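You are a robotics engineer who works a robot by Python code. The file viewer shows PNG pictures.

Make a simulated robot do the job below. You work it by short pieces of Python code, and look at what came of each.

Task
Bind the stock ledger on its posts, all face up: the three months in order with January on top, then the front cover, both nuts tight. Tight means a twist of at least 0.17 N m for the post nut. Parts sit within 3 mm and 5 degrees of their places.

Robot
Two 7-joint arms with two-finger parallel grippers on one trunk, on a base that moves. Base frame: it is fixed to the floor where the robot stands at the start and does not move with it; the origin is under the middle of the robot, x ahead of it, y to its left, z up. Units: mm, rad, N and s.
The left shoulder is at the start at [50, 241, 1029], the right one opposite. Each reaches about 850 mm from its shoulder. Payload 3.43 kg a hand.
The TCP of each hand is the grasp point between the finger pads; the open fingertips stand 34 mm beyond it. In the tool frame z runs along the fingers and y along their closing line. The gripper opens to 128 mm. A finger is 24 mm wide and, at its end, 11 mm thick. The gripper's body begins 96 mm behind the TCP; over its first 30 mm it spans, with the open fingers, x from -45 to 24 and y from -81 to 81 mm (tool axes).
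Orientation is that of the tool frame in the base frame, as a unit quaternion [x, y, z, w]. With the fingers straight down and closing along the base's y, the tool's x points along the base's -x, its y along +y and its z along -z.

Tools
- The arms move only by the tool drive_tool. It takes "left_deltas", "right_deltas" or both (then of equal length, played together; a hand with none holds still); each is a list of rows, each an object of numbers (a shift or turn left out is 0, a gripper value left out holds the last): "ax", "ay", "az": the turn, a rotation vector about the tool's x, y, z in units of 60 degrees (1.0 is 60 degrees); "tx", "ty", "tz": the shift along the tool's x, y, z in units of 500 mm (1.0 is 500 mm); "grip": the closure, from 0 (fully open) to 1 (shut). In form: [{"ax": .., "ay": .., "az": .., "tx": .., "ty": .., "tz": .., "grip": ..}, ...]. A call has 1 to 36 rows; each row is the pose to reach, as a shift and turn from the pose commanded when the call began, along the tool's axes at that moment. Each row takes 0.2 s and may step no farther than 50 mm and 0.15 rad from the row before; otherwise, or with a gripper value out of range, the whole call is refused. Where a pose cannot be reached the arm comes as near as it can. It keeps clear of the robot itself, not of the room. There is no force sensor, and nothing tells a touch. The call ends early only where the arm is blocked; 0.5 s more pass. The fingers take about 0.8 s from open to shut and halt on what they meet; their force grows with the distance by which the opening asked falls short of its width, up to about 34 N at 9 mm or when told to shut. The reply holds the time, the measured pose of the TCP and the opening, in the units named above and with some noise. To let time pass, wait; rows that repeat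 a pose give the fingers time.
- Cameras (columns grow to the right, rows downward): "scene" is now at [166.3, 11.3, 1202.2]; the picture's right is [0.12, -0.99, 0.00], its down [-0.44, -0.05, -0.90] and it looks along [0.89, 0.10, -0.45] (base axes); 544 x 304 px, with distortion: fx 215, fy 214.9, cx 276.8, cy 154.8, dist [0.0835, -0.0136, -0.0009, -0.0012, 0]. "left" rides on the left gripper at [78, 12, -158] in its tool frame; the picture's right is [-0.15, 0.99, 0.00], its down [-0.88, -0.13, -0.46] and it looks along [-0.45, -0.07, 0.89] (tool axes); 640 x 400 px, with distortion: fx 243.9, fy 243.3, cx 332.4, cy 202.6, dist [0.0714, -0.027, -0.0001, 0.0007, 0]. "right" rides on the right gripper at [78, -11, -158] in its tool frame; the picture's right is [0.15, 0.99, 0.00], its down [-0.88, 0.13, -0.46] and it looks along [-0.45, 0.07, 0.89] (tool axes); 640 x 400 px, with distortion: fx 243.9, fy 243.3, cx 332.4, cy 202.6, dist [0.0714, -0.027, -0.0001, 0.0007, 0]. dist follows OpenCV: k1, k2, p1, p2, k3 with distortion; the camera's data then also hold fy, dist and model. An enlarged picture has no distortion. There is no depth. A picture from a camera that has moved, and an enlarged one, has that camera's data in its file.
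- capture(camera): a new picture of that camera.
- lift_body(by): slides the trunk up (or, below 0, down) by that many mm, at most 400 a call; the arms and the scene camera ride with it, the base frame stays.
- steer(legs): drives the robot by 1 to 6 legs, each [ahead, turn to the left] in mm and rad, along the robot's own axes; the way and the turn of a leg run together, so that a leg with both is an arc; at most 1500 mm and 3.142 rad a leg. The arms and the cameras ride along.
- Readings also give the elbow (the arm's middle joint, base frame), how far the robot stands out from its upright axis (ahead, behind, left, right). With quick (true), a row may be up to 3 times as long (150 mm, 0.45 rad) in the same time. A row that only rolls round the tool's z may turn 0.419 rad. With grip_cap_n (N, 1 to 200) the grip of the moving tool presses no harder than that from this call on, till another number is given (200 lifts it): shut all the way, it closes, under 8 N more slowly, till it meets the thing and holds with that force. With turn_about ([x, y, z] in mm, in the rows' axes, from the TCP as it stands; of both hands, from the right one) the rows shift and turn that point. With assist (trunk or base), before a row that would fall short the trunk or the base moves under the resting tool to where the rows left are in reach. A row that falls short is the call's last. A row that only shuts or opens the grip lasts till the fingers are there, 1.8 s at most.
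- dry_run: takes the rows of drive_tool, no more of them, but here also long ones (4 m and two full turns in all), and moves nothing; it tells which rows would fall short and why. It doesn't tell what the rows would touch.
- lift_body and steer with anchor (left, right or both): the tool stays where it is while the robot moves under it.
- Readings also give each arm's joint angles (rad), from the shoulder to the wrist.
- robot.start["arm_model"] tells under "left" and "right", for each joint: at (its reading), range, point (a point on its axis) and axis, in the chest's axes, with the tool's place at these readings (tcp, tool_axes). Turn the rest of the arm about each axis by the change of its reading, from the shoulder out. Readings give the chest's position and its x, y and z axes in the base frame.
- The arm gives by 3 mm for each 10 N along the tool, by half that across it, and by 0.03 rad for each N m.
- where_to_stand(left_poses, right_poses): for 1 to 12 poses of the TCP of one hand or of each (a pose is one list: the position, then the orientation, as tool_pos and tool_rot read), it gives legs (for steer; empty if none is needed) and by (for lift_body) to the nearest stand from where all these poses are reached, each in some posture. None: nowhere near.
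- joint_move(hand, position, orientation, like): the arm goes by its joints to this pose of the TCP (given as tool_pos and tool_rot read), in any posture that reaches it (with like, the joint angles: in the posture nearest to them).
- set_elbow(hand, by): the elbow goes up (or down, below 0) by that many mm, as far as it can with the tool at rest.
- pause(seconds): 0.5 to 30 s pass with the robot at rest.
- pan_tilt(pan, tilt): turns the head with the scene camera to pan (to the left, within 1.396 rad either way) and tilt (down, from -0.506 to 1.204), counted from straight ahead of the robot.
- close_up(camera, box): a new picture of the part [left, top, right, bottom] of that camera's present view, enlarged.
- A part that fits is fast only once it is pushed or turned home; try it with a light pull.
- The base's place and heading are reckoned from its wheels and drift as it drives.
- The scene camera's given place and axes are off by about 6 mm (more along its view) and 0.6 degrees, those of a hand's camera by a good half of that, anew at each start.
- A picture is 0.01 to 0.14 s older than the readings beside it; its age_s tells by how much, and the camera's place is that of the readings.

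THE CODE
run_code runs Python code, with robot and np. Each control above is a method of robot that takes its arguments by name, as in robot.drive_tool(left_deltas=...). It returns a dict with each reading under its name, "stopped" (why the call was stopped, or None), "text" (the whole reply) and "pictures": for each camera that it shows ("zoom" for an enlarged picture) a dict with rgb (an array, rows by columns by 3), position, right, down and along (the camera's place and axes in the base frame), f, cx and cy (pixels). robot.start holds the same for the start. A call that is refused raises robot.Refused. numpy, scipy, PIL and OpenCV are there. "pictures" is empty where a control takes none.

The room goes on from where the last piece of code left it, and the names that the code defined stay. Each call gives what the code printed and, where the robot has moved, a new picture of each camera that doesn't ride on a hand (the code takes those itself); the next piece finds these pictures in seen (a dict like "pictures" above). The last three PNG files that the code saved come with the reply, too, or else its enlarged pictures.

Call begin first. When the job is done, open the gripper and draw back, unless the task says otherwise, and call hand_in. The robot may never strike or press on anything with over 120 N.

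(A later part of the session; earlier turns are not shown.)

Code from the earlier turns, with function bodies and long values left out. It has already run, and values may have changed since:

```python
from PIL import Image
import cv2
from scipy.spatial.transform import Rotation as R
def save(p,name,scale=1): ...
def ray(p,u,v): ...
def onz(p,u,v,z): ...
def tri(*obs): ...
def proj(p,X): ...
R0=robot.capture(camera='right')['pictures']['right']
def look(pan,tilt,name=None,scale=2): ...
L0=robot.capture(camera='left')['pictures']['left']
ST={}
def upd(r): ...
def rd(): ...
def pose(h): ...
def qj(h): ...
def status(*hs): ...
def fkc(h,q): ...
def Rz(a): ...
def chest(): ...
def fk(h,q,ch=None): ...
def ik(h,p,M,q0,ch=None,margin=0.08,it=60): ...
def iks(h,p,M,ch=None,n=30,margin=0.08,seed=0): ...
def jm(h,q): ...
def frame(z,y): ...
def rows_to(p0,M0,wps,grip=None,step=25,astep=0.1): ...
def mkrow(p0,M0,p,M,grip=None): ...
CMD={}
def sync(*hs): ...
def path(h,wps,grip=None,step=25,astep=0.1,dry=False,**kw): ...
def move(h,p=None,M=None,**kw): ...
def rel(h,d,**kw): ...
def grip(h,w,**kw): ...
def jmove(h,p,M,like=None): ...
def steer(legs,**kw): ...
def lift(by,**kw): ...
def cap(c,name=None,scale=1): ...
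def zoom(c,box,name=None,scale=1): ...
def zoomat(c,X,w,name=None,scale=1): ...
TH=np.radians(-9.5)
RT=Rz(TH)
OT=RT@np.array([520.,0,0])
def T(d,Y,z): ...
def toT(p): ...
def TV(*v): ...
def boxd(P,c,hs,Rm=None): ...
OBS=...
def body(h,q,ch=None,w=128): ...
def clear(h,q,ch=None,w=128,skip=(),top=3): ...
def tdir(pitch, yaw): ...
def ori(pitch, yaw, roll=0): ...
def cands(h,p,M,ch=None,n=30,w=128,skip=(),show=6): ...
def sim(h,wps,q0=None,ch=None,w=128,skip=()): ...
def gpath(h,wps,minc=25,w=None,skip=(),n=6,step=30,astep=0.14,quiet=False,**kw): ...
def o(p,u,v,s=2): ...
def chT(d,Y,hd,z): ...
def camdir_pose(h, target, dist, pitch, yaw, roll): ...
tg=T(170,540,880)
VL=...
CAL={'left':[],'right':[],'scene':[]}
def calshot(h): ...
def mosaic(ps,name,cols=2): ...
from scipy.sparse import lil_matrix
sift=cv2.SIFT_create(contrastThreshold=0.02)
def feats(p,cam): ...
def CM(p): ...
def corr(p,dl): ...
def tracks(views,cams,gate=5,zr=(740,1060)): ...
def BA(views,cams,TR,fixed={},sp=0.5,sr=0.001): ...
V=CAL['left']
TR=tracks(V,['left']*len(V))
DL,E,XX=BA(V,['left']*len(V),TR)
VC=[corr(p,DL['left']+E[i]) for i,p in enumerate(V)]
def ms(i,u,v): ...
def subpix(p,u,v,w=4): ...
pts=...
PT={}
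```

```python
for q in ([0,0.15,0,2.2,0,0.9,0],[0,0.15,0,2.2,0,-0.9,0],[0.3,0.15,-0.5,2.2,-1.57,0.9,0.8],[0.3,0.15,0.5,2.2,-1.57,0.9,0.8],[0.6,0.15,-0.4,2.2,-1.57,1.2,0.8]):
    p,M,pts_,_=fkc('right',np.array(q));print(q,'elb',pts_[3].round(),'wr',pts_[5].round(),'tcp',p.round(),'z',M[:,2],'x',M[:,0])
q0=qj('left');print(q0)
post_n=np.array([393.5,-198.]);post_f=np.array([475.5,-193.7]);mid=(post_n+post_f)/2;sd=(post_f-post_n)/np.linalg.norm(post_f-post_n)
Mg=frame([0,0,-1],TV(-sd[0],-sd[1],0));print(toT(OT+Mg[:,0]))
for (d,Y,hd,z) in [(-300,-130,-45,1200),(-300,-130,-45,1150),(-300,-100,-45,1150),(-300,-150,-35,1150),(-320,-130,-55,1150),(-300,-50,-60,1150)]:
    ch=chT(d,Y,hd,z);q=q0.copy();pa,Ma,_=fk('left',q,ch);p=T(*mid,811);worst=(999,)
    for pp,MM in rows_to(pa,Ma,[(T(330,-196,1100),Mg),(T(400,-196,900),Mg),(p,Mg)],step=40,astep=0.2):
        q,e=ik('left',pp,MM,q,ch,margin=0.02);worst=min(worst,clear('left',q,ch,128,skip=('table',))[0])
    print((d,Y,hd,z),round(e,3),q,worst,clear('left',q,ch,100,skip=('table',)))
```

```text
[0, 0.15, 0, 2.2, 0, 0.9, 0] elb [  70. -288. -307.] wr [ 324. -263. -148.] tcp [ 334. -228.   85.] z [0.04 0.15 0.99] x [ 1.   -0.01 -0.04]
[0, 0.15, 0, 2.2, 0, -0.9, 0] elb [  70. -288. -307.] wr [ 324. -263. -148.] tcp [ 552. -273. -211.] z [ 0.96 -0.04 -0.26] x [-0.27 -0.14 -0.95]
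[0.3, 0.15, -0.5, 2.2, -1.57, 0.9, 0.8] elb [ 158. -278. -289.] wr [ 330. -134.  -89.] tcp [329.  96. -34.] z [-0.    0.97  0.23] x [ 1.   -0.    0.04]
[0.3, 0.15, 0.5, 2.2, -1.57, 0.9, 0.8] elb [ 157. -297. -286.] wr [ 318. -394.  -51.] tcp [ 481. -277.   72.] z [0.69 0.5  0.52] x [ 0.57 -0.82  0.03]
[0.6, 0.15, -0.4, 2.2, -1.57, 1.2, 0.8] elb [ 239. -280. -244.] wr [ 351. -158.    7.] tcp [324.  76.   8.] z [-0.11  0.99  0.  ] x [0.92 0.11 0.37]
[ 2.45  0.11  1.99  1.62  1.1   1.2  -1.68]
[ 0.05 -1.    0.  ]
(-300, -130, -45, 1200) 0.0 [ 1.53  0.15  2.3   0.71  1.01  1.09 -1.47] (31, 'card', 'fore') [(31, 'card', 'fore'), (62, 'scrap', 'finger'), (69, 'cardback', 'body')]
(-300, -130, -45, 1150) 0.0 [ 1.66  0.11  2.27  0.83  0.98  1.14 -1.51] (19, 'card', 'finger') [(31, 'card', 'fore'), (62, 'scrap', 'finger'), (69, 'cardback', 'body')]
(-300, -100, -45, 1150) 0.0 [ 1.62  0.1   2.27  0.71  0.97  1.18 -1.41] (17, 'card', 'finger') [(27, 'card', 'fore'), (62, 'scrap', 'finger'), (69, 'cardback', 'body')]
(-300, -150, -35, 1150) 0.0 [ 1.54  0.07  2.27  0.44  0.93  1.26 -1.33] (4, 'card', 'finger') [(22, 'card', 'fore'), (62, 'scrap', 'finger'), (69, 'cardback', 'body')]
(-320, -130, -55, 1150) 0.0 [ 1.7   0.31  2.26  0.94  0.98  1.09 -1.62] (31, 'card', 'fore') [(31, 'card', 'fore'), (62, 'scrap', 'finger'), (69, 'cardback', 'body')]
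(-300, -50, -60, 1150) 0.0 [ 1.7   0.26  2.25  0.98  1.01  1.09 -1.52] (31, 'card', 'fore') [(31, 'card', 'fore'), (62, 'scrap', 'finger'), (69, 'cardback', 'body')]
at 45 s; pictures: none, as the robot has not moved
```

```python
gpath('left',[(T(60,400,1200),ori(65,-10,0))])
steer([[-170,0],[0,0.45]]);status()
qp=np.array([0.15,0.15,-0.5,2.2,-0.4,0.9,0.0]);p,M,pts_=fk('right',qp);print(fkc('right',qp)[:2])
worst=min(clear('right',qj('right')+(qp-qj('right'))*s)[0] for s in np.linspace(0,1,12));print(worst)
if worst[0]>80: jmove('right',p,M,like=qp)
status()
```

```text
left at [  58.55  399.77 1200.  ] q [ 2.78 -0.35  2.08  1.98  0.95  1.24 -1.47] [(215, 'rack', 'finger'), (356, 'cardback', 'finger'), (396, 'card', 'finger')]
left [ 270.2  494.2 1200.3] z [0.42, 0.048, -0.906] y [0.124, -0.992, 0.005] w 127.6 q [ 2.78 -0.34  2.08  1.98  0.95  1.24 -1.47] elb [130.3, 194.6, 1472.4]
right [ 647.2  -37.1 1180.2] z [0.551, 0.169, -0.817] y [0.296, -0.955, 0.003] w 128.0 q [ 1.99  0.76 -1.58  1.66 -1.73  1.44  0.9 ] elb [402.1, -342.9, 1295.1]
base [19.5, -1.4, 0.297] chest [17.0, -0.9, 1196.7] out [621.0, 280.0, 492.0, 502.0]
(array([263.54, -28.77,  75.77]), array([[ 0.96, -0.17, -0.21],
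       [ 0.25,  0.86,  0.44],
       [ 0.11, -0.48,  0.87]]))
(134, 'rod', 'upper')
Traceback (most recent call last):
  File "code24", line 5, in <module>
    if worst[0]>80: jmove('right',p,M,like=qp)
                    ~~~~~^^^^^^^^^^^^^^^^^^^^^
  File "code10", line 40, in jmove
    r=upd(robot.joint_move(hand=h,position=[float(x) for x in p],orientation=[float(x) for x in R.from_matrix(M).as_quat()],**kw))
          ~~~~~~~~~~~~~~~~^^^^^^^^^^^^^^^^^^^^^^^^^^^^^^^^^^^^^^^^^^^^^^^^^^^^^^^^^^^^^^^^^^^^^^^^^^^^^^^^^^^^^^^^^^^^^^^^^^^^^^^
Refused: it found no way there; nothing moved
at 50 s; pictures: scene
```

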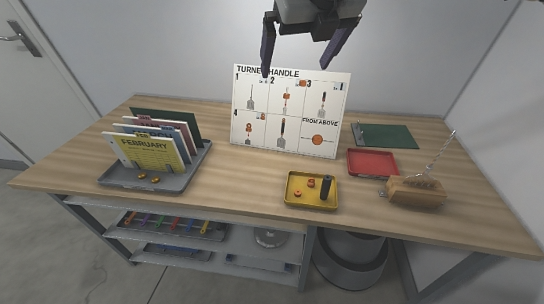

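```python
def jq(h,q,minc=50,**kw):
    q=np.array(q,float);p,M,_=fk(h,q)
    worst=min(clear(h,qj(h)+(q-qj(h))*s,**kw)[0] for s in np.linspace(0,1,12));print('jq clearance',worst)
    if worst[0]<minc: return False
    try: jmove(h,p,M,like=q)
    except robot.Refused as e: print('refused',e);return False
    print('q',qj(h));return True
qp=np.array([0.35,0.15,-0.35,2.1,-0.2,0.5,0.0]);a=fkc('right',qp);print(a[0],a[1][:,2],a[2][[3,5]])
print('at stand',clear('right',qp,chT(-300,-120,-47,1200)))
jq('right',(qj('right')+qp)/2) and jq('right',qp)
status()
```

```text
[406.33 -76.95 129.83] [0.15 0.39 0.91] [[ 173.14 -280.77 -282.47]
 [ 369.78 -169.41  -84.21]]
at stand [(-9, 'wallR', 'cam'), (262, 'rod', 'body'), (306, 'table', 'fore')]
jq clearance (138, 'rod', 'upper')
err [-0.64 -0.29  0.68]
q [ 1.63  0.59 -1.54  1.88 -0.33  0.7  -0.03]
jq clearance (142, 'rod', 'upper')
refused it found no way there; nothing moved
left [ 269.9  494.1 1200.5] z [0.42, 0.048, -0.906] y [0.124, -0.992, 0.005] w 127.6 q [ 2.78 -0.34  2.08  1.98  0.95  1.24 -1.47] elb [131.0, 191.4, 1475.5]
right [ 308.8  193.2 1183.5] z [-0.609, 0.765, -0.208] y [0.401, 0.071, -0.913] w 128.0 q [ 1.63  0.59 -1.54  1.88 -0.33  0.7  -0.03] elb [438.4, -288.2, 1216.0]
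base [19.5, -1.4, 0.298] chest [17.8, -2.6, 1198.9] out [481.0, 280.0, 492.0, 453.0]
at 53 s; pictures: scene
```

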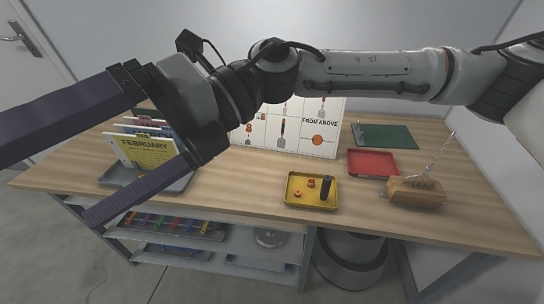

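```python
def RB(): # robot frame -> world
    c,C=chest();return c,C
def rp(x,y,z): c,C=chest();return c+C@np.array([x,y,z],float)
def rv_(*v): return chest()[1]@np.array(v,float)
Mt=frame(rv_(0,1,0),rv_(1,0,0));print(Mt[:,0])
pt=rp(340,100,-90)
sim('right',[(pt,Mt)])
gpath('right',[(pt,Mt)],minc=60)
r=upd(robot.set_elbow(hand='right',by=-330));sync();status('right')
print(fkc('right',qj('right'))[2][[3,5]],clear('right',qj('right'),chT(-300,-120,-47,1200)))
```

```text
[-0. -0.  1.]
sim (118, 'rod', 'upper') jm 0.35 err 0 q [ 1.07  0.71 -1.36  2.17 -0.93  0.2  -1.01]
right at [-242.26  242.16 1108.6 ] q [ 1.07  0.7  -1.35  2.17 -0.96  0.2  -0.99] [(118, 'rod', 'upper'), (192, 'block', 'upper'), (220, 'handle', 'fore')]
right [ 315.2  193.7 1108.2] z [-0.294, 0.956, 0.001] y [0.956, 0.294, 0.003] w 128.0 q [ 0.31  0.12 -0.47  2.16 -1.73  1.11 -0.67] elb [251.3, -212.8, 907.8]
base [19.5, -1.4, 0.298] chest [18.9, -2.5, 1198.6] out [424.0, 280.0, 491.0, 333.0]
[[ 160.93 -270.6  -288.7 ]
 [ 341.36 -135.51  -89.77]] [(58, 'wallR', 'fore'), (74, 'rod', 'finger'), (206, 'block', 'finger')]
at 57 s; pictures: scene
```

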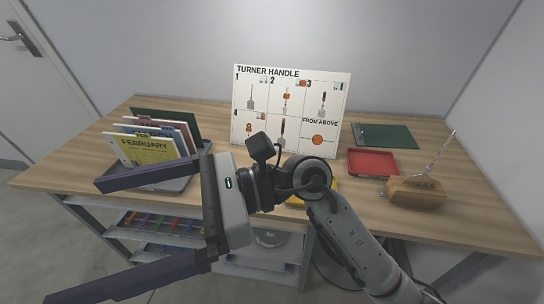

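```python
grip('right',10)
gpath('right',[(rp(320,90,-240),Mt)],minc=60)
status('right')
# left: ready pose in robot frame
Ml=Rz(np.radians(17+9.5+47-9.5-0)*0)@np.eye(3)
chS=chT(-300,-120,-47,1200)
print('right at stand',clear('right',qj('right'),chS,10))
Mg2=R.from_rotvec(TV(sd[0],sd[1],0)*np.radians(6)).as_matrix()@Mg;print(RT.T@Mg2)
pS=T(200,-150,1180)
pl=chS[1].T@(pS-chS[0]);Ml=chS[1].T@Mg2;print(pl)
sim('left',[(rp(*pl),chest()[1]@Ml)])
```

```text
right at [-257.9  221.7  957.4] q [-0.01  0.2  -0.48  1.96 -1.55  1.06 -1.25] [(169, 'handle', 'fore'), (176, 'table', 'fore'), (185, 'ytray', 'fore')]
right [295.1 175.4 957.4] z [-0.295, 0.956, 0.004] y [0.956, 0.295, 0.001] w 9.0 q [-0.01  0.2  -0.48  1.96 -1.55  1.06 -1.25] elb [162.8, -267.1, 891.3]
base [19.5, -1.4, 0.298] chest [18.6, -2.3, 1198.5] out [424.0, 280.0, 492.0, 356.0]
right at stand [(67, 'wallR', 'fore'), (92, 'rod', 'finger'), (109, 'block', 'finger')]
[[ 0.05 -1.   -0.01]
 [-0.99 -0.05  0.1 ]
 [-0.1   0.   -0.99]]
[362.94 345.22 -20.  ]
sim (446, 'rack', 'finger') jm 0.01 err 0 q [ 2.81 -0.39  2.45  1.82  0.42  1.34 -1.43]
at 61 s; pictures: scene
```

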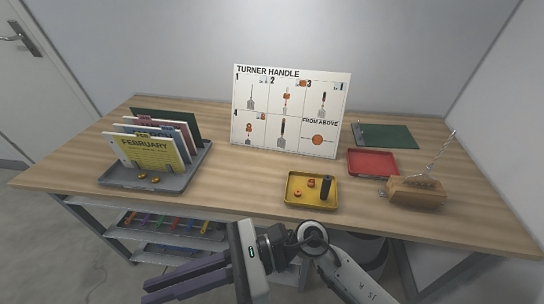

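```python
print(tri((L0,212,86),(R0,462,41)),tri((L0,130,98),(R0,373,27)))
def basepose():
    x,y,h=ST['robot x, y, heading'];p=toT([x,y,0]);return p[0],p[1],h-TH
def goto(d,Y,hd,back=False):
    d0,Y0,h0=basepose();a=np.arctan2(Y-Y0,d-d0);L=np.hypot(d-d0,Y-Y0)
    if back:a+=np.pi;L=-L
    wr=lambda x:(x+np.pi)%(2*np.pi)-np.pi
    r=steer([[0,wr(a-h0)],[L,0],[0,wr(np.radians(hd)-a)]]);b=basepose();print('base',round(b[0]),round(b[1]),round(np.degrees(b[2]),1),r['stopped']);return r
print(basepose())
goto(-305,-115,-47);status()
S7=look(0.65,0.7,'a.png')
print(clear('right',qj('right'),None,10))
```

```text
(array([200.5 , 165.04, 373.26]), [2.69, 2.69]) (array([202.31, -87.83, 383.89]), [0.9, 0.9])
(np.float64(-500.5363641218191), np.float64(1.8376284721310818), np.float64(0.4638062789394613))
base -312 -121 -49.5 None
left [ 728.3 -280.9 1198.1] z [0.147, -0.394, -0.907] y [-0.933, -0.359, 0.005] w 127.6 q [ 2.78 -0.34  2.08  1.98  0.95  1.24 -1.47] elb [398.8, -218.8, 1471.3]
right [ 424.1 -381.3  957.2] z [0.858, 0.514, 0.001] y [0.514, -0.858, -0.004] w 9.0 q [-0.01  0.2  -0.48  1.97 -1.55  1.05 -1.24] elb [-36.7, -362.4, 893.9]
base [185.1, -153.9, -1.029] chest [183.6, -155.5, 1197.8] out [424.0, 280.0, 492.0, 357.0]
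[(61, 'wallR', 'fore'), (112, 'rod', 'finger'), (126, 'block', 'finger')]
at 68 s; pictures: scene, a.png
```

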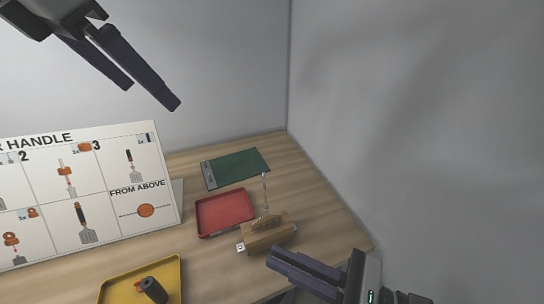

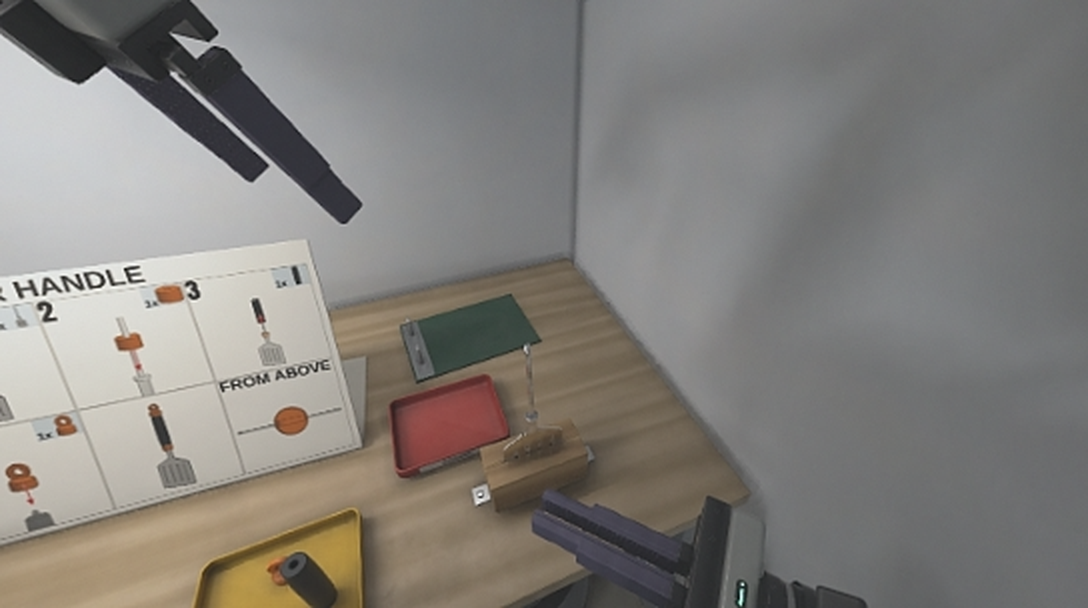

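```python
for n,(u,v) in dict(FR=(748,496),BR=(571,260),cBL=(400,324),cFL=(418,381),cFR=(541,342),cBR=(512,294),cardBR=(362,447)).items():
    print(n,toT(onz(*o(S7,u,v),770)))
print('rod',toT(onz(*o(S7,528,346),1032)),'cardTR',toT(onz(*o(S7,306,239),1034)))
w=[(T(300,-230,1130),Mg2),(T(400,-240,1000),Mg2)]
sim('left',w);gpath('left',w,minc=30)
rd();PL2=cap('left','l.png',2)
```

```text
FR [ -31.68 -570.19  770.  ]
BR [ 577.27 -602.19  770.  ]
cBL [ 512.97 -196.59  770.  ]
cFL [ 352.4  -200.55  770.  ]
cFR [ 352.22 -429.19  770.  ]
cBR [ 512.59 -429.31  770.  ]
cardBR [ 259.85 -103.21  770.  ]
rod [ 108.12 -316.93 1032.  ] cardTR [ 416.44 -120.82 1034.  ]
sim (107, 'card', 'finger') jm 0.08 err 0 q [ 1.95  0.04  2.27  0.93  0.71  1.33 -1.35]
left at [ 399.74 -240.09 1001.5 ] q [ 1.93  0.02  2.2   0.92  0.78  1.36 -1.37] [(117, 'wallB', 'body'), (122, 'card', 'body'), (143, 'cardback', 'finger')]
at 71 s; pictures: scene, l.png
```

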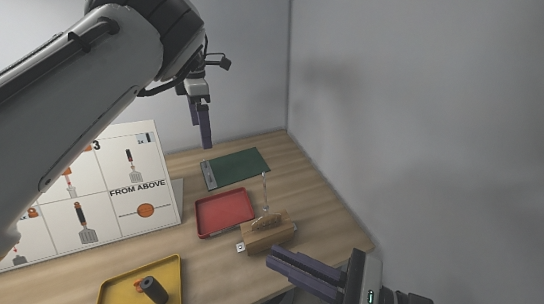

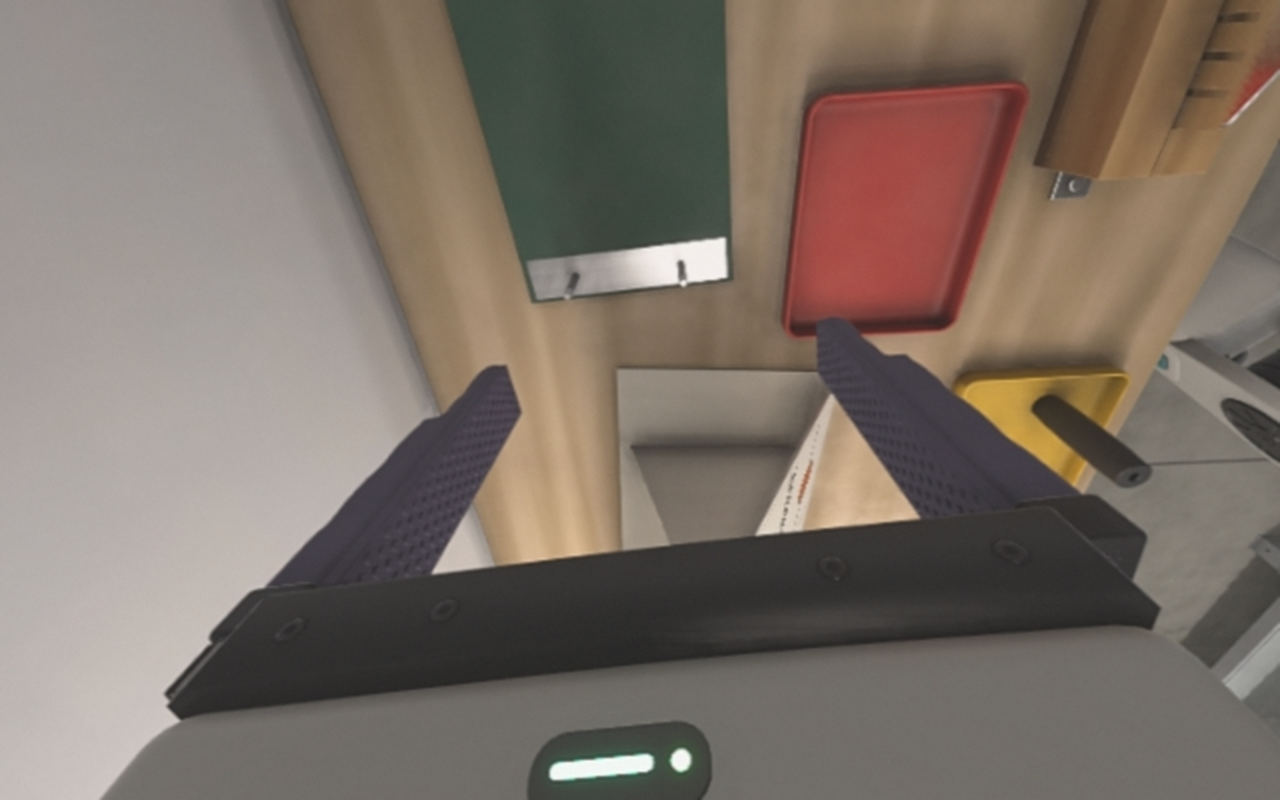

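```python
DC={'left':DL['left'],'right':np.zeros(6),'scene':np.zeros(6)}
def zc(c,X,w,name=None,scale=2): return corr(zoomat(c,X,w,name,scale),DC[c])
Za=zc('left',T(433,-215,790),125,'a.png')
gpath('left',[(T(440,-300,930),Mg2)],minc=30);rd()
Zb=zc('left',T(433,-215,790),170,'b.png')
```

```text
guard stop (87, 'wallB', 'body') 0.06121565836793271 [ 1.67  0.16  2.27  0.44  0.75  1.4  -1.14]
at 72 s; pictures: scene, a.png, b.png
```

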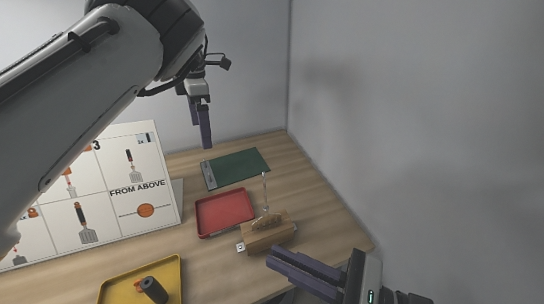

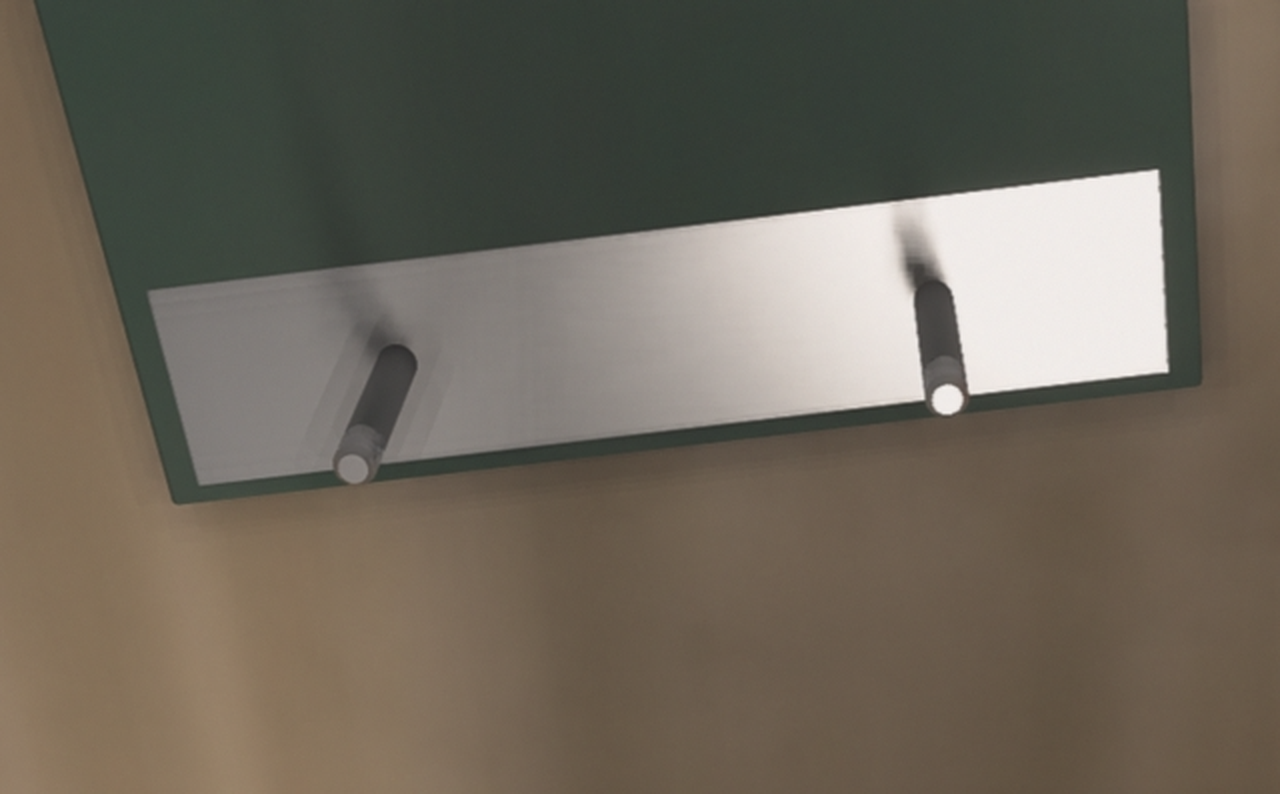

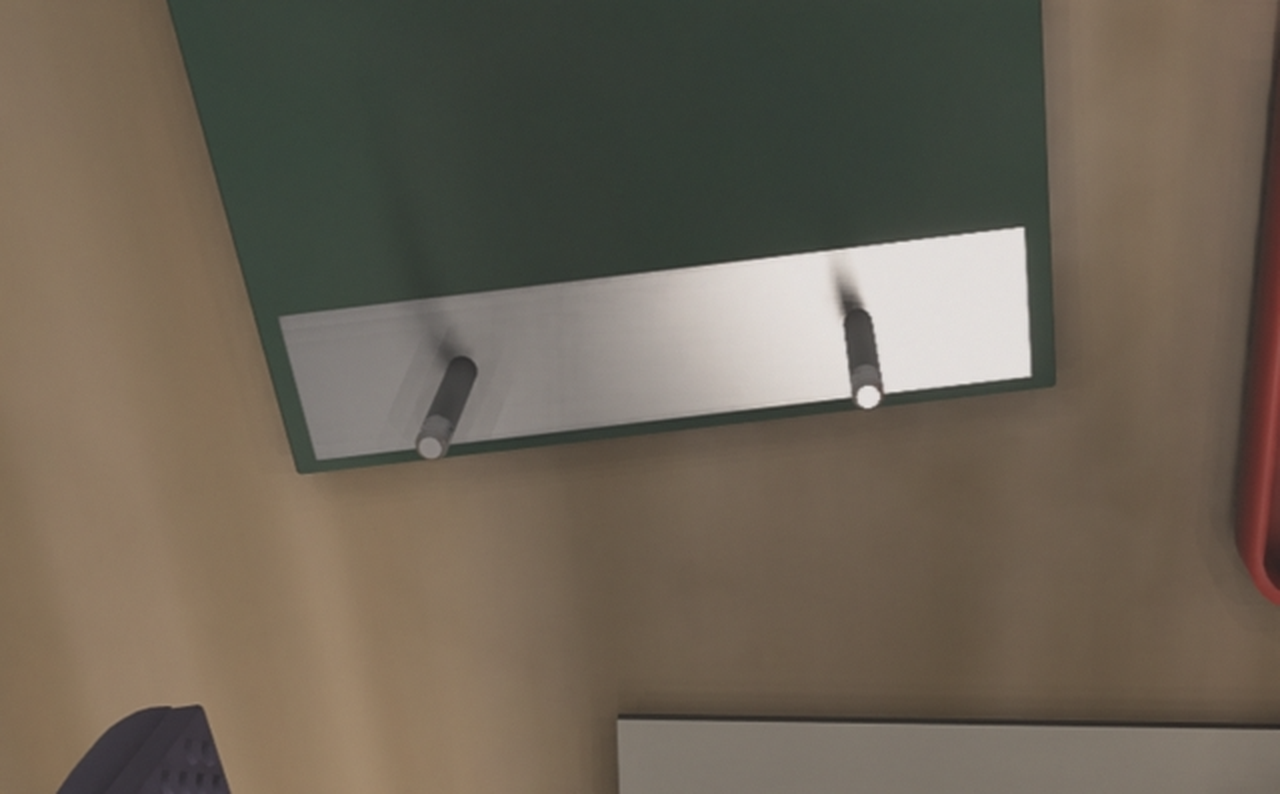

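```python
gpath('left',[(T(340,-270,910),Mg2)],minc=30);rd()
Zb=zc('left',T(433,-215,790),180,'b.png')
```

```text
left at [ 340.25 -269.31  911.6 ] q [ 1.84 -0.17  2.25  1.18  0.93  1.14 -1.4 ] [(83, 'scrap', 'finger'), (107, 'table', 'finger'), (123, 'block', 'finger')]
at 73 s; pictures: scene, b.png
```

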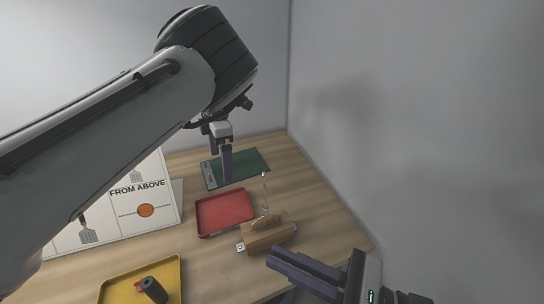

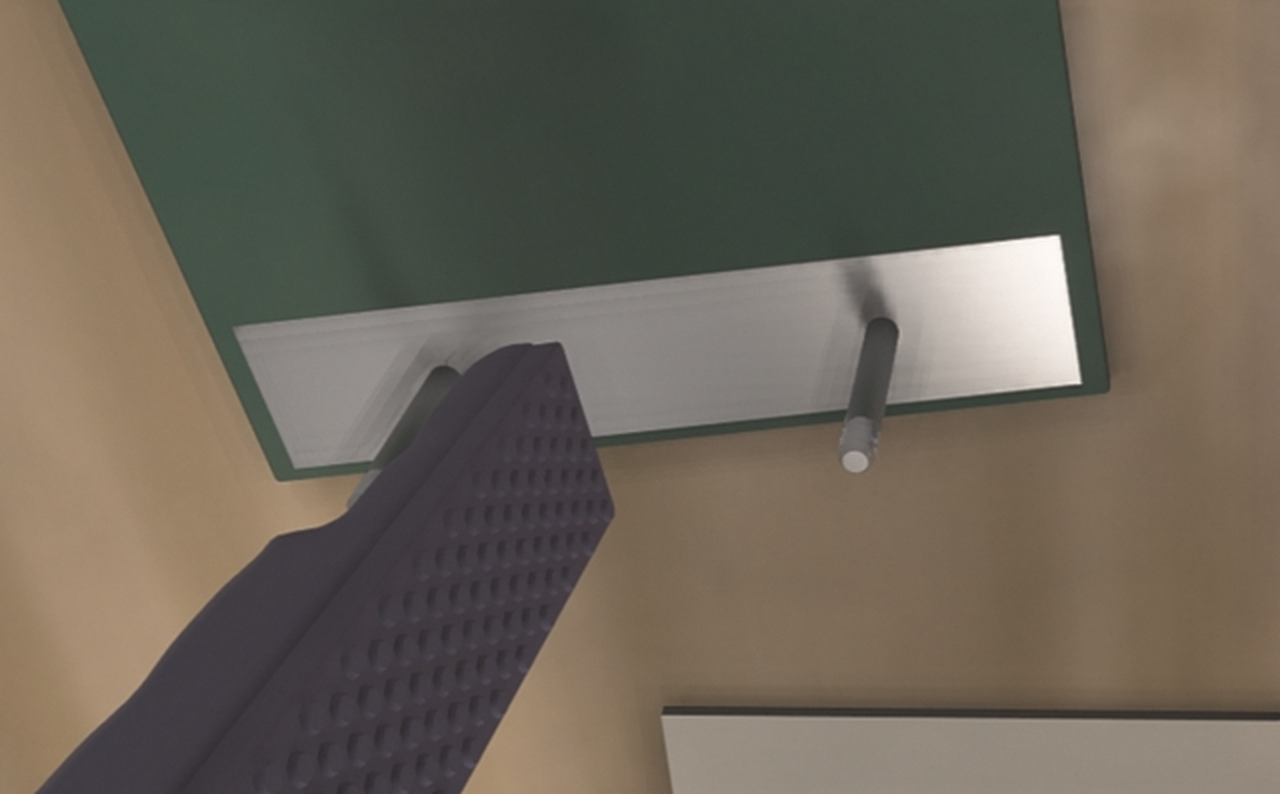

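```python
W={}
for n,ob in dict(sBR=[o(Za,148,291),o(Zb,233,326)],sBL=[o(Za,199,485),o(Zb,295,468)],sFR=[o(Za,1159,170),o(Zb,1060,235)],sFL=[o(Za,1168,372),o(Zb,1081,384)],ntop=[o(Za,946.5,399),o(Zb,855,461)],nbot=[o(Za,932,298),o(Zb,882,331)]).items():
    X,e=tri(*ob);W[n]=X;print(n,toT(X),e)
print(np.linalg.norm(W['sBR']-W['sFR']),np.linalg.norm(W['sBL']-W['sFL']))
ft=onz(*o(Za,353,468),W['ntop'][2]);print('ftop',toT(ft),np.linalg.norm(ft-W['ntop']))
print('card foot corner',toT(onz(*o(Zb,664,714),774)))
```

```text
sBR [ 500.62 -236.82  783.22] [1.11, 1.11]
sBL [ 499.95 -207.14  783.8 ] [1.22, 1.22]
sFR [ 352.82 -240.    784.35] [1.17, 1.17]
sFL [ 352.34 -210.74  785.28] [1.22, 1.22]
ntop [ 386.38 -224.65  827.79] [1.15, 1.15]
nbot [ 386.45 -224.89  784.61] [1.28, 1.28]
147.84247252675829 147.65940152749528
ftop [ 466.82 -223.96  827.79] 80.43671290894528
card foot corner [ 449.25 -132.    774.  ]
at 73 s; pictures: none, as the robot has not moved
```

```python
A=[];B=[];G=[]
for i in range(8):
    rd();p=zoom('left',[220,100,400,212]);A.append(np.r_[p['position'],p['along']*1e3,p['right']*1e3]);B.append(np.r_[pose('left')[0],ST['chest position']]);G.append(cv2.cvtColor(p['rgb'],cv2.COLOR_RGB2GRAY).astype(np.float32))
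A=np.array(A);B=np.array(B);print(A-A.mean(0));print(B-B.mean(0))
print([np.round(cv2.phaseCorrelate(G[0],g)[0],2).tolist() for g in G[1:]])
print('cam pos from TCP',B.mean(0)[:3]+pose('left')[1]@[78,12,-158],A.mean(0)[:3],'Zb',Zb['position'],'cmd',CMD['left'][0],B.mean(0)[:3])
```

```text
[[-0.09 -0.    0.   -0.08  0.09  0.   -0.   -0.    0.07]
 [ 0.01 -0.    0.   -0.08 -0.01  0.   -0.   -0.    0.07]
 [ 0.01 -0.    0.    0.02 -0.01  0.   -0.   -0.   -0.03]
 [ 0.01 -0.    0.    0.02 -0.01  0.   -0.   -0.   -0.03]
 [ 0.01 -0.    0.    0.02 -0.01  0.   -0.   -0.   -0.03]
 [ 0.01 -0.    0.    0.02 -0.01  0.   -0.   -0.   -0.03]
 [ 0.01 -0.    0.    0.02 -0.01  0.   -0.   -0.   -0.03]
 [ 0.01 -0.    0.    0.02 -0.01  0.   -0.   -0.   -0.03]]
[[-0.02 -0.   -0.01 -0.    0.    0.  ]
 [-0.02 -0.   -0.01 -0.    0.    0.  ]
 [-0.02 -0.    0.09 -0.    0.    0.  ]
 [-0.02 -0.   -0.01 -0.    0.    0.  ]
 [-0.02 -0.   -0.01 -0.    0.    0.  ]
 [ 0.07 -0.   -0.01 -0.    0.    0.  ]
 [ 0.07 -0.   -0.01 -0.    0.    0.  ]
 [-0.02 -0.   -0.01 -0.    0.    0.  ]]
[[0.05, -0.07], [0.08, -0.07], [0.09, -0.07], [0.1, -0.07], [0.1, -0.07], [0.1, -0.07], [0.08, -0.08]]
cam pos from TCP [ 781.49 -500.03 1060.79] [ 784.19 -499.1  1060.2 ] Zb [ 782.34 -501.05 1059.06] cmd [ 803.64 -408.24  910.  ] [ 804.23 -408.1   911.71]
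at 78 s; pictures: scene, 121_zoom.png, 123_zoom.png, 125_zoom.png
```

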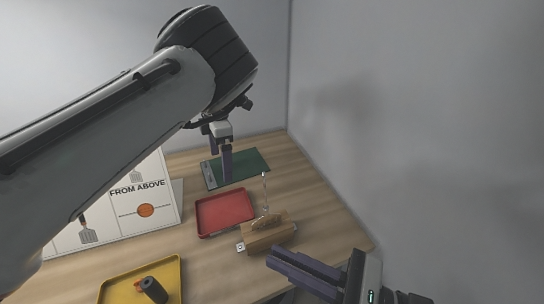

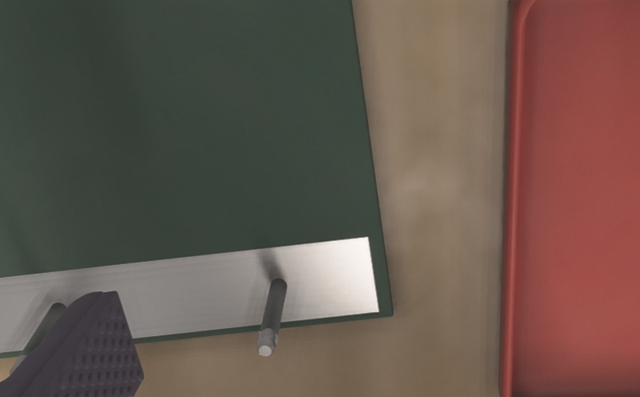

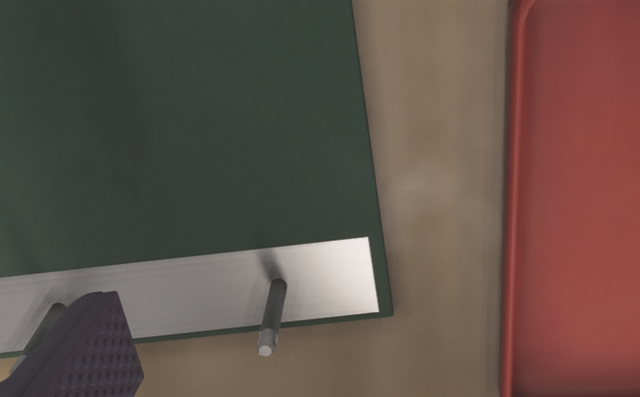

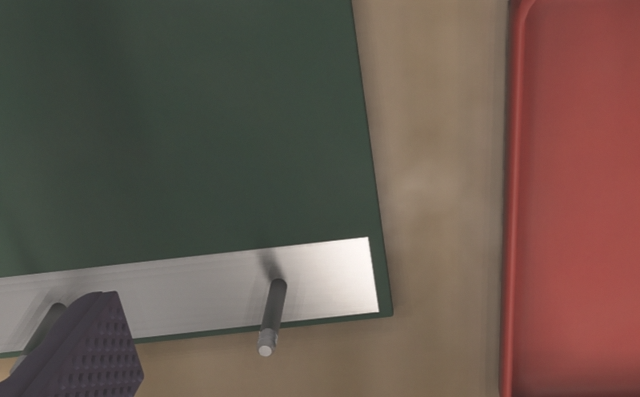

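```python
def reloc(pairs):
    global OT,RT,TH
    A=np.array([a for a,b in pairs],float)[:,:2];B=np.array([b[:2] for a,b in pairs],float)
    a,b=A-A.mean(0),B-B.mean(0);th=np.arctan2((a[:,0]*b[:,1]-a[:,1]*b[:,0]).sum(),(a*b).sum())
    TH=th;RT=Rz(th);OT=np.r_[B.mean(0),0]-RT@np.r_[A.mean(0),0]
    print('reloc',np.degrees(th),OT,'res',[np.round(toT(np.r_[y,0])[:2]-x).tolist() for x,y in zip(A,B)])
pn=(onz(*o(Za,946.5,399),821)+onz(*o(Zb,855,461),821))/2;pf=onz(*o(Za,353,468),821)
print(toT(onz(*o(Za,946.5,399),821)),toT(onz(*o(Zb,855,461),821)),toT(pf))
reloc([((393.5,-198),pn),((475.5,-193.7),pf),((-12,-571),onz(*o(S7,748,496),770)),((601,-575),onz(*o(S7,571,260),770)),((259,-89),onz(*o(S7,362,447),770)),((116,-298),onz(*o(S7,528,346),1032)),((414,-101),onz(*o(S7,306,239),1034))])
ZT=772.
pmid=(pn+pf)/2;sdw=(pf-pn)/np.linalg.norm(pf-pn)
Mg2=R.from_rotvec(sdw*np.radians(5)).as_matrix()@frame([0,0,-1],-sdw)
pg=np.r_[pmid[:2],797]-Mg2[:,2]*19
print(toT(pg));sim('left',[(pg+[0,0,70],Mg2),(pg,Mg2)],skip=('table',))
gpath('left',[(pg+[0,0,60],Mg2)],minc=25);grip('left',112);rd()
PL3=cap('left');Zc=zoom('left',[230,130,450,268],'a.png',2)
zc('scene',pmid,90,'b.png');print(toT(pose('left')[0]))
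```

```text
[ 387.08 -223.15  821.  ] [ 387.12 -219.58  821.  ] [ 468.36 -221.57  821.  ]
reloc -11.984735658869893 [516.04 -91.44   0.  ] res [[-1.0, -2.0], [-2.0, -3.0], [1.0, 5.0], [-2.0, 3.0], [1.0, 2.0], [1.0, -9.0], [3.0, 3.0]]
[ 432.73 -199.54  815.93]
sim (46, 'scrap', 'finger') jm 0.3 err 0 q [ 1.5   0.2   2.26  0.6   0.92  1.17 -1.37]
left at [ 433.37 -198.71  877.  ] q [ 1.65  0.15  2.22  0.73  0.91  1.22 -1.43] [(58, 'card', 'wrist'), (69, 'table', 'finger'), (71, 'scrap', 'finger')]
[ 433.07 -198.77  876.9 ]
at 80 s; pictures: scene, a.png, b.png
```

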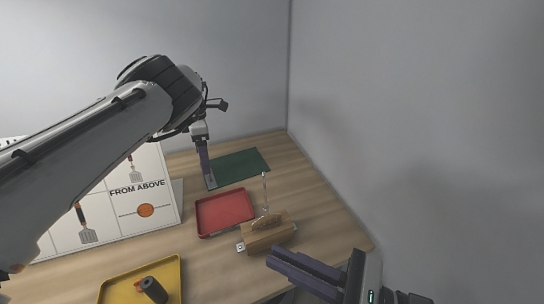

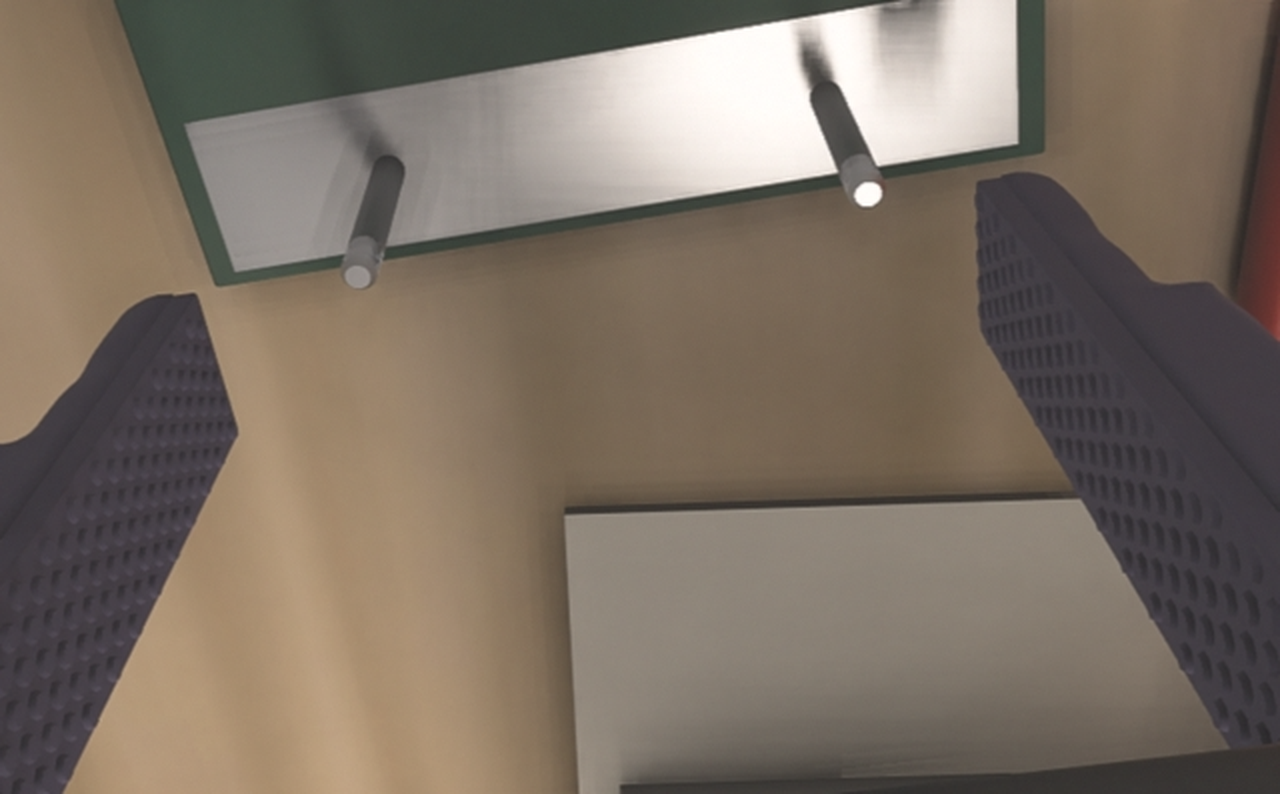

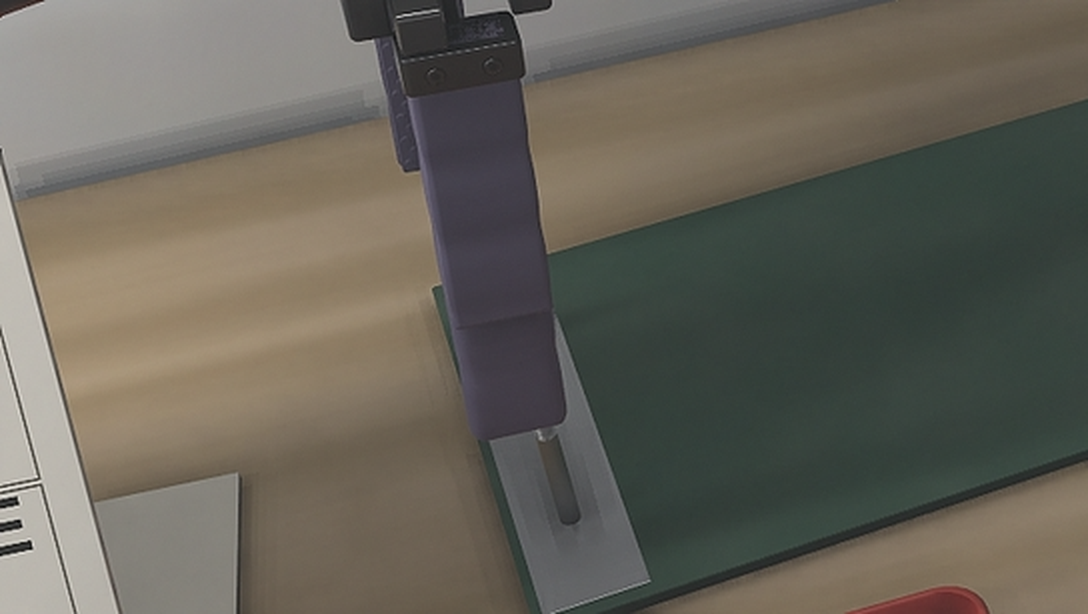

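```python
Zcc=corr(Zc,DC['left']);p,M=pose('left');w=ST['left_grip_width'];print(w)
for x,y,uv in [(12,-1,(195,294)),(-12,-1,(238,433)),(12,1,(976,182)),(-12,1,(982,333))]:
    oo,d=ray(*o(Zcc,*uv));oo=M.T@(oo-p);d=M.T@d;print(x,y,'on z=34',oo+d*(34-oo[2])/d[2],'on pad plane',oo+d*(y*w/2-oo[1])/d[1])
print('cam in tool',M.T@(Zc['position']-p),M.T@(Zcc['position']-p))
for z in (815,821,827):
    a,b=onz(*o(Zcc,357,276),z),onz(*o(Zcc,868,193),z);print(z,np.linalg.norm(a-b),toT(a),toT(b),M.T@(a-p),M.T@(b-p))
for z in (771,777,783):
    a,b=onz(*o(Zcc,185,123),z),onz(*o(Zcc,236,271),z);c=onz(*o(Zcc,1018,143),z);print(z,np.linalg.norm(a-b),np.linalg.norm(b-c),'board',np.linalg.norm(onz(*o(Zcc,217,286),z)-onz(*o(Zcc,1044,152),z)))
print(tri(o(Za,199,485),o(Zb,295,468),o(Zcc,236,271)),tri(o(Za,946.5,399),o(Zb,855,461),o(Zcc,868,193)))
```

```text
111.7
12 -1 on z=34 [ 11.49 -58.62  34.  ] on pad plane [ 14.16 -55.85  26.46]
-12 -1 on z=34 [-11.64 -58.44  34.  ] on pad plane [ -8.28 -55.85  26.92]
12 1 on z=34 [11.7  54.32 34.  ] on pad plane [ 9.31 55.85 40.78]
-12 1 on z=34 [-11.63  54.56  34.  ] on pad plane [-14.34  55.85  39.71]
cam in tool [  76.79    9.79 -157.63] [  79.03   11.32 -156.72]
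815 84.7811238639062 [ 474.19 -192.02  815.  ] [ 389.58 -197.43  815.  ] [  0.7  -41.4   62.07] [ 2.55 43.36 61.96]
821 82.36670138743933 [ 472.81 -194.87  821.  ] [ 390.61 -200.13  821.  ] [  2.93 -39.9   55.84] [ 4.73 42.45 55.73]
827 79.95227891097232 [ 471.43 -197.73  827.  ] [ 391.64 -202.83  827.  ] [  5.16 -38.4   49.61] [ 6.91 41.54 49.5 ]
771 31.407845445516127 155.00396673848232 board 164.6887745559515
777 30.667928281971008 151.35232830927734 board 160.80897798892673
783 29.92801111842593 147.70068988007222 board 156.92918142190183
(array([ 971.58, -372.8 ,  783.98]), [1.19, 1.26, 0.23]) (array([ 856.98, -371.09,  827.34]), [1.05, 1.27, 0.23])
at 80 s; pictures: none, as the robot has not moved
```

```python
pg2=pg+Mg2[:,1]*3.3+[0,0,0.5]
gpath('left',[(pg2+[0,0,55],Mg2),(pg2,Mg2)],minc=25,skip=('table',),step=12)
print(grip('left',92));print(grip('left',0,grip_cap_n=200));rd();print(pose('left')[0]-CMD['left'][0],ST['left_grip_width'])
Sa=zc('scene',T(430,-270,780),100)
rel('left',[0,0,6],step=2);rd();print(pose('left')[0]-CMD['left'][0],ST['left_grip_width'])
Sb=zc('scene',T(430,-270,780),100)
mosaic([Sa,Sb],'a.png',2);cap('left','l.png',1);
```

```text
left at [ 427.95 -200.16  820.7 ] q [ 1.52  0.17  2.22  0.65  0.97  1.17 -1.4 ] [(51, 'scrap', 'finger'), (53, 'card', 'fore'), (80, 'cardback', 'body')]
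91.7
85.4
[-0.35 -0.97  3.27] 85.4
[-0.75 -0.17  0.37] 85.4
at 86 s; pictures: scene, a.png, l.png
```

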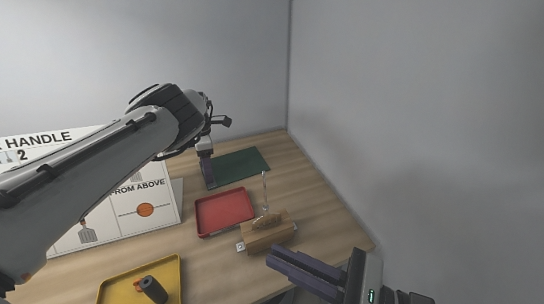

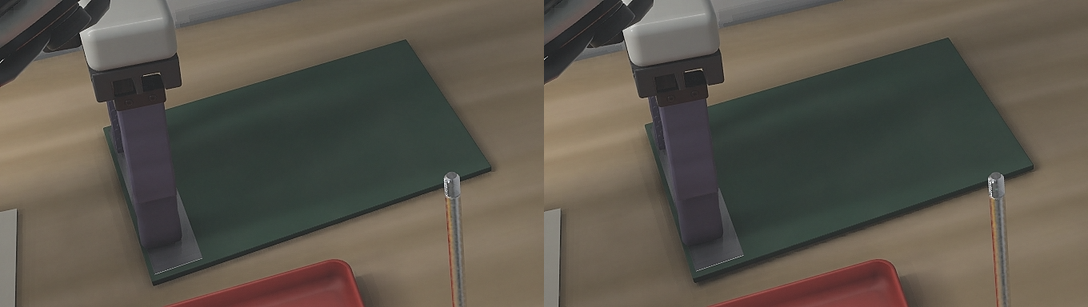

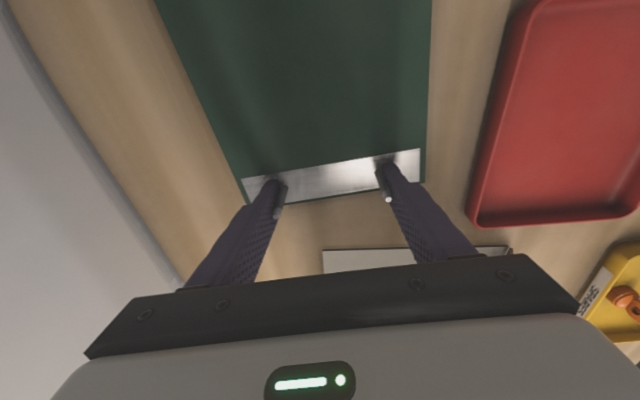

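```python
ZT=780.
G0=zoom('left',[150,0,470,200])
rel('left',[0,0,30],step=6);robot.pause(seconds=2);rd();print(pose('left')[0]-CMD['left'][0],ST['left_grip_width'])
G1=zoom('left',[150,0,470,200]);Sc=zc('scene',T(430,-270,780),100)
mosaic([G0,G1,Sb,Sc],'a.png',2)
```

```text
[-1.25 -1.17  1.67] 85.4
at 90 s; pictures: scene, a.png
```

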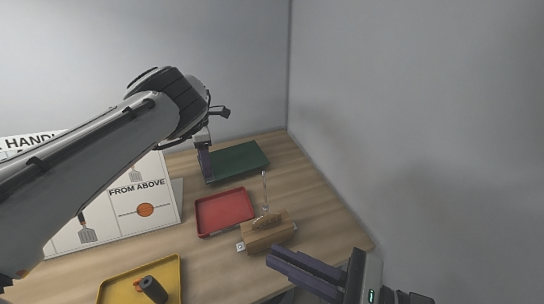

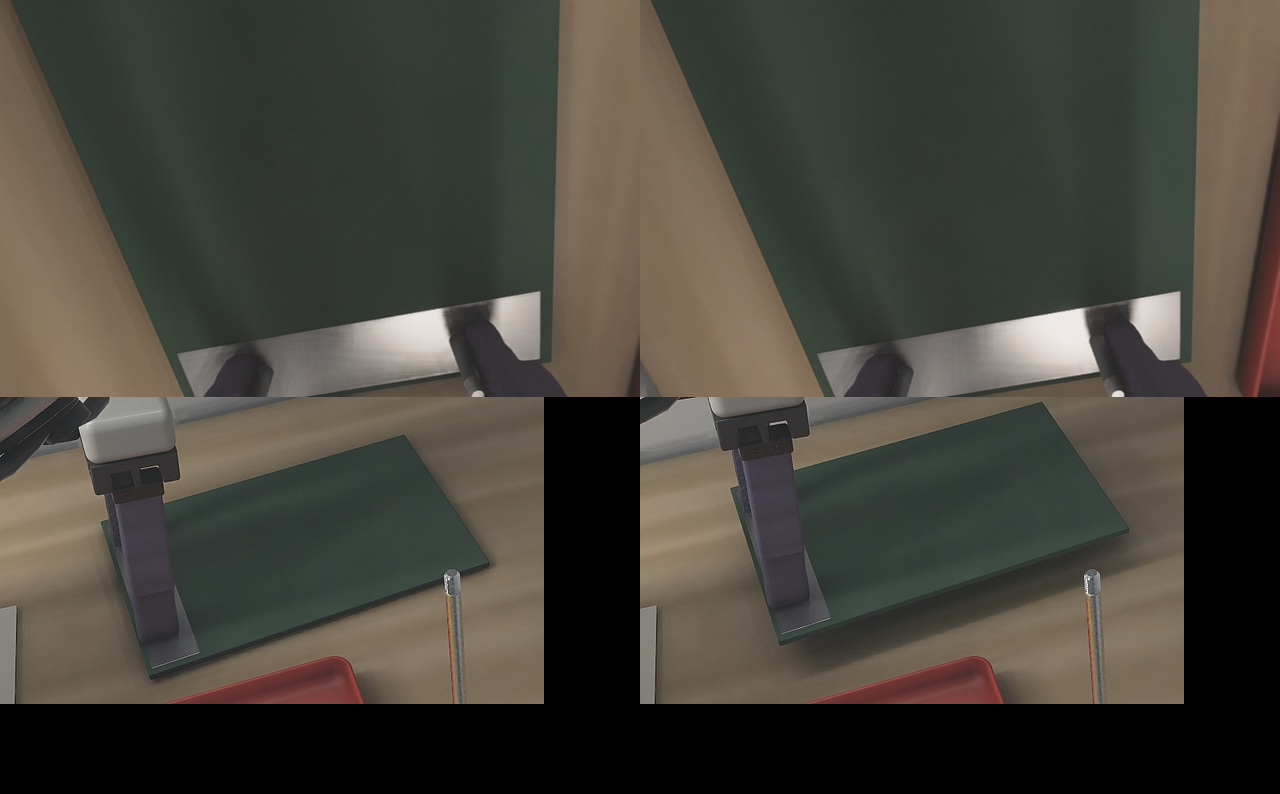

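```python
OBS['rod']=lambda P:boxd(P,(116,-300,905),(8,12,137))
p0,M0=CMD['left'];MB=M0.copy()   # tool orientation with the board level
def yawed(M,a): return Rz(np.radians(a))@M
c,C=chest();xr=np.degrees(np.arctan2(*(C.T@M0[:,0])[[1,0]]));print(xr)
turn=-180-xr
w1=[(p0+TV(-10,-15,90),M0),(p0+TV(-30,-20,290),M0)]
pc=rp(480,180,0);pc[2]=1145
w2=[((w1[-1][0]+pc)/2,yawed(M0,turn/2)),(pc,yawed(M0,turn))]
sim('left',w1+w2,w=86)
gpath('left',w1,minc=25,skip=('table',),step=20);G2=zoom('left',[150,0,470,200])
gpath('left',w2,minc=25,step=20,astep=0.1);G3=zoom('left',[150,0,470,200])
mosaic([G2,G3],'a.png');status()
```

```text
-40.63248479297452
sim (30, 'wallR', 'body') jm 0.01 err 0.416 q [ 2.24 -0.39  2.56  0.7   0.62  1.78 -2.99]
left at [ 398.74 -220.06 1145.  ] q [ 2.07  0.04  2.    0.73  0.83  1.69 -1.41] [(117, 'wallB', 'body'), (130, 'card', 'finger'), (202, 'cardback', 'finger')]
guard stop (127, 'rod', 'finger') 0.03751181361959495 [ 2.55 -0.39  2.56  1.46  0.61  1.3  -2.89]
left [ 796.9 -409.3 1145.9] z [0.062, 0.063, -0.996] y [-0.747, 0.665, -0.004] w 85.4 q [ 2.2  -0.23  2.09  1.11  0.8   1.53 -1.99] elb [499.0, -318.5, 1366.8]
right [ 423.8 -382.4  956.4] z [0.859, 0.512, 0.001] y [0.512, -0.859, -0.003] w 9.0 q [-0.01  0.2  -0.48  1.97 -1.56  1.05 -1.23] elb [-32.3, -362.0, 888.8]
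base [185.1, -154.0, -1.029] chest [184.8, -156.4, 1195.1] out [605.0, 280.0, 434.0, 357.0]
at 96 s; pictures: scene, a.png
```

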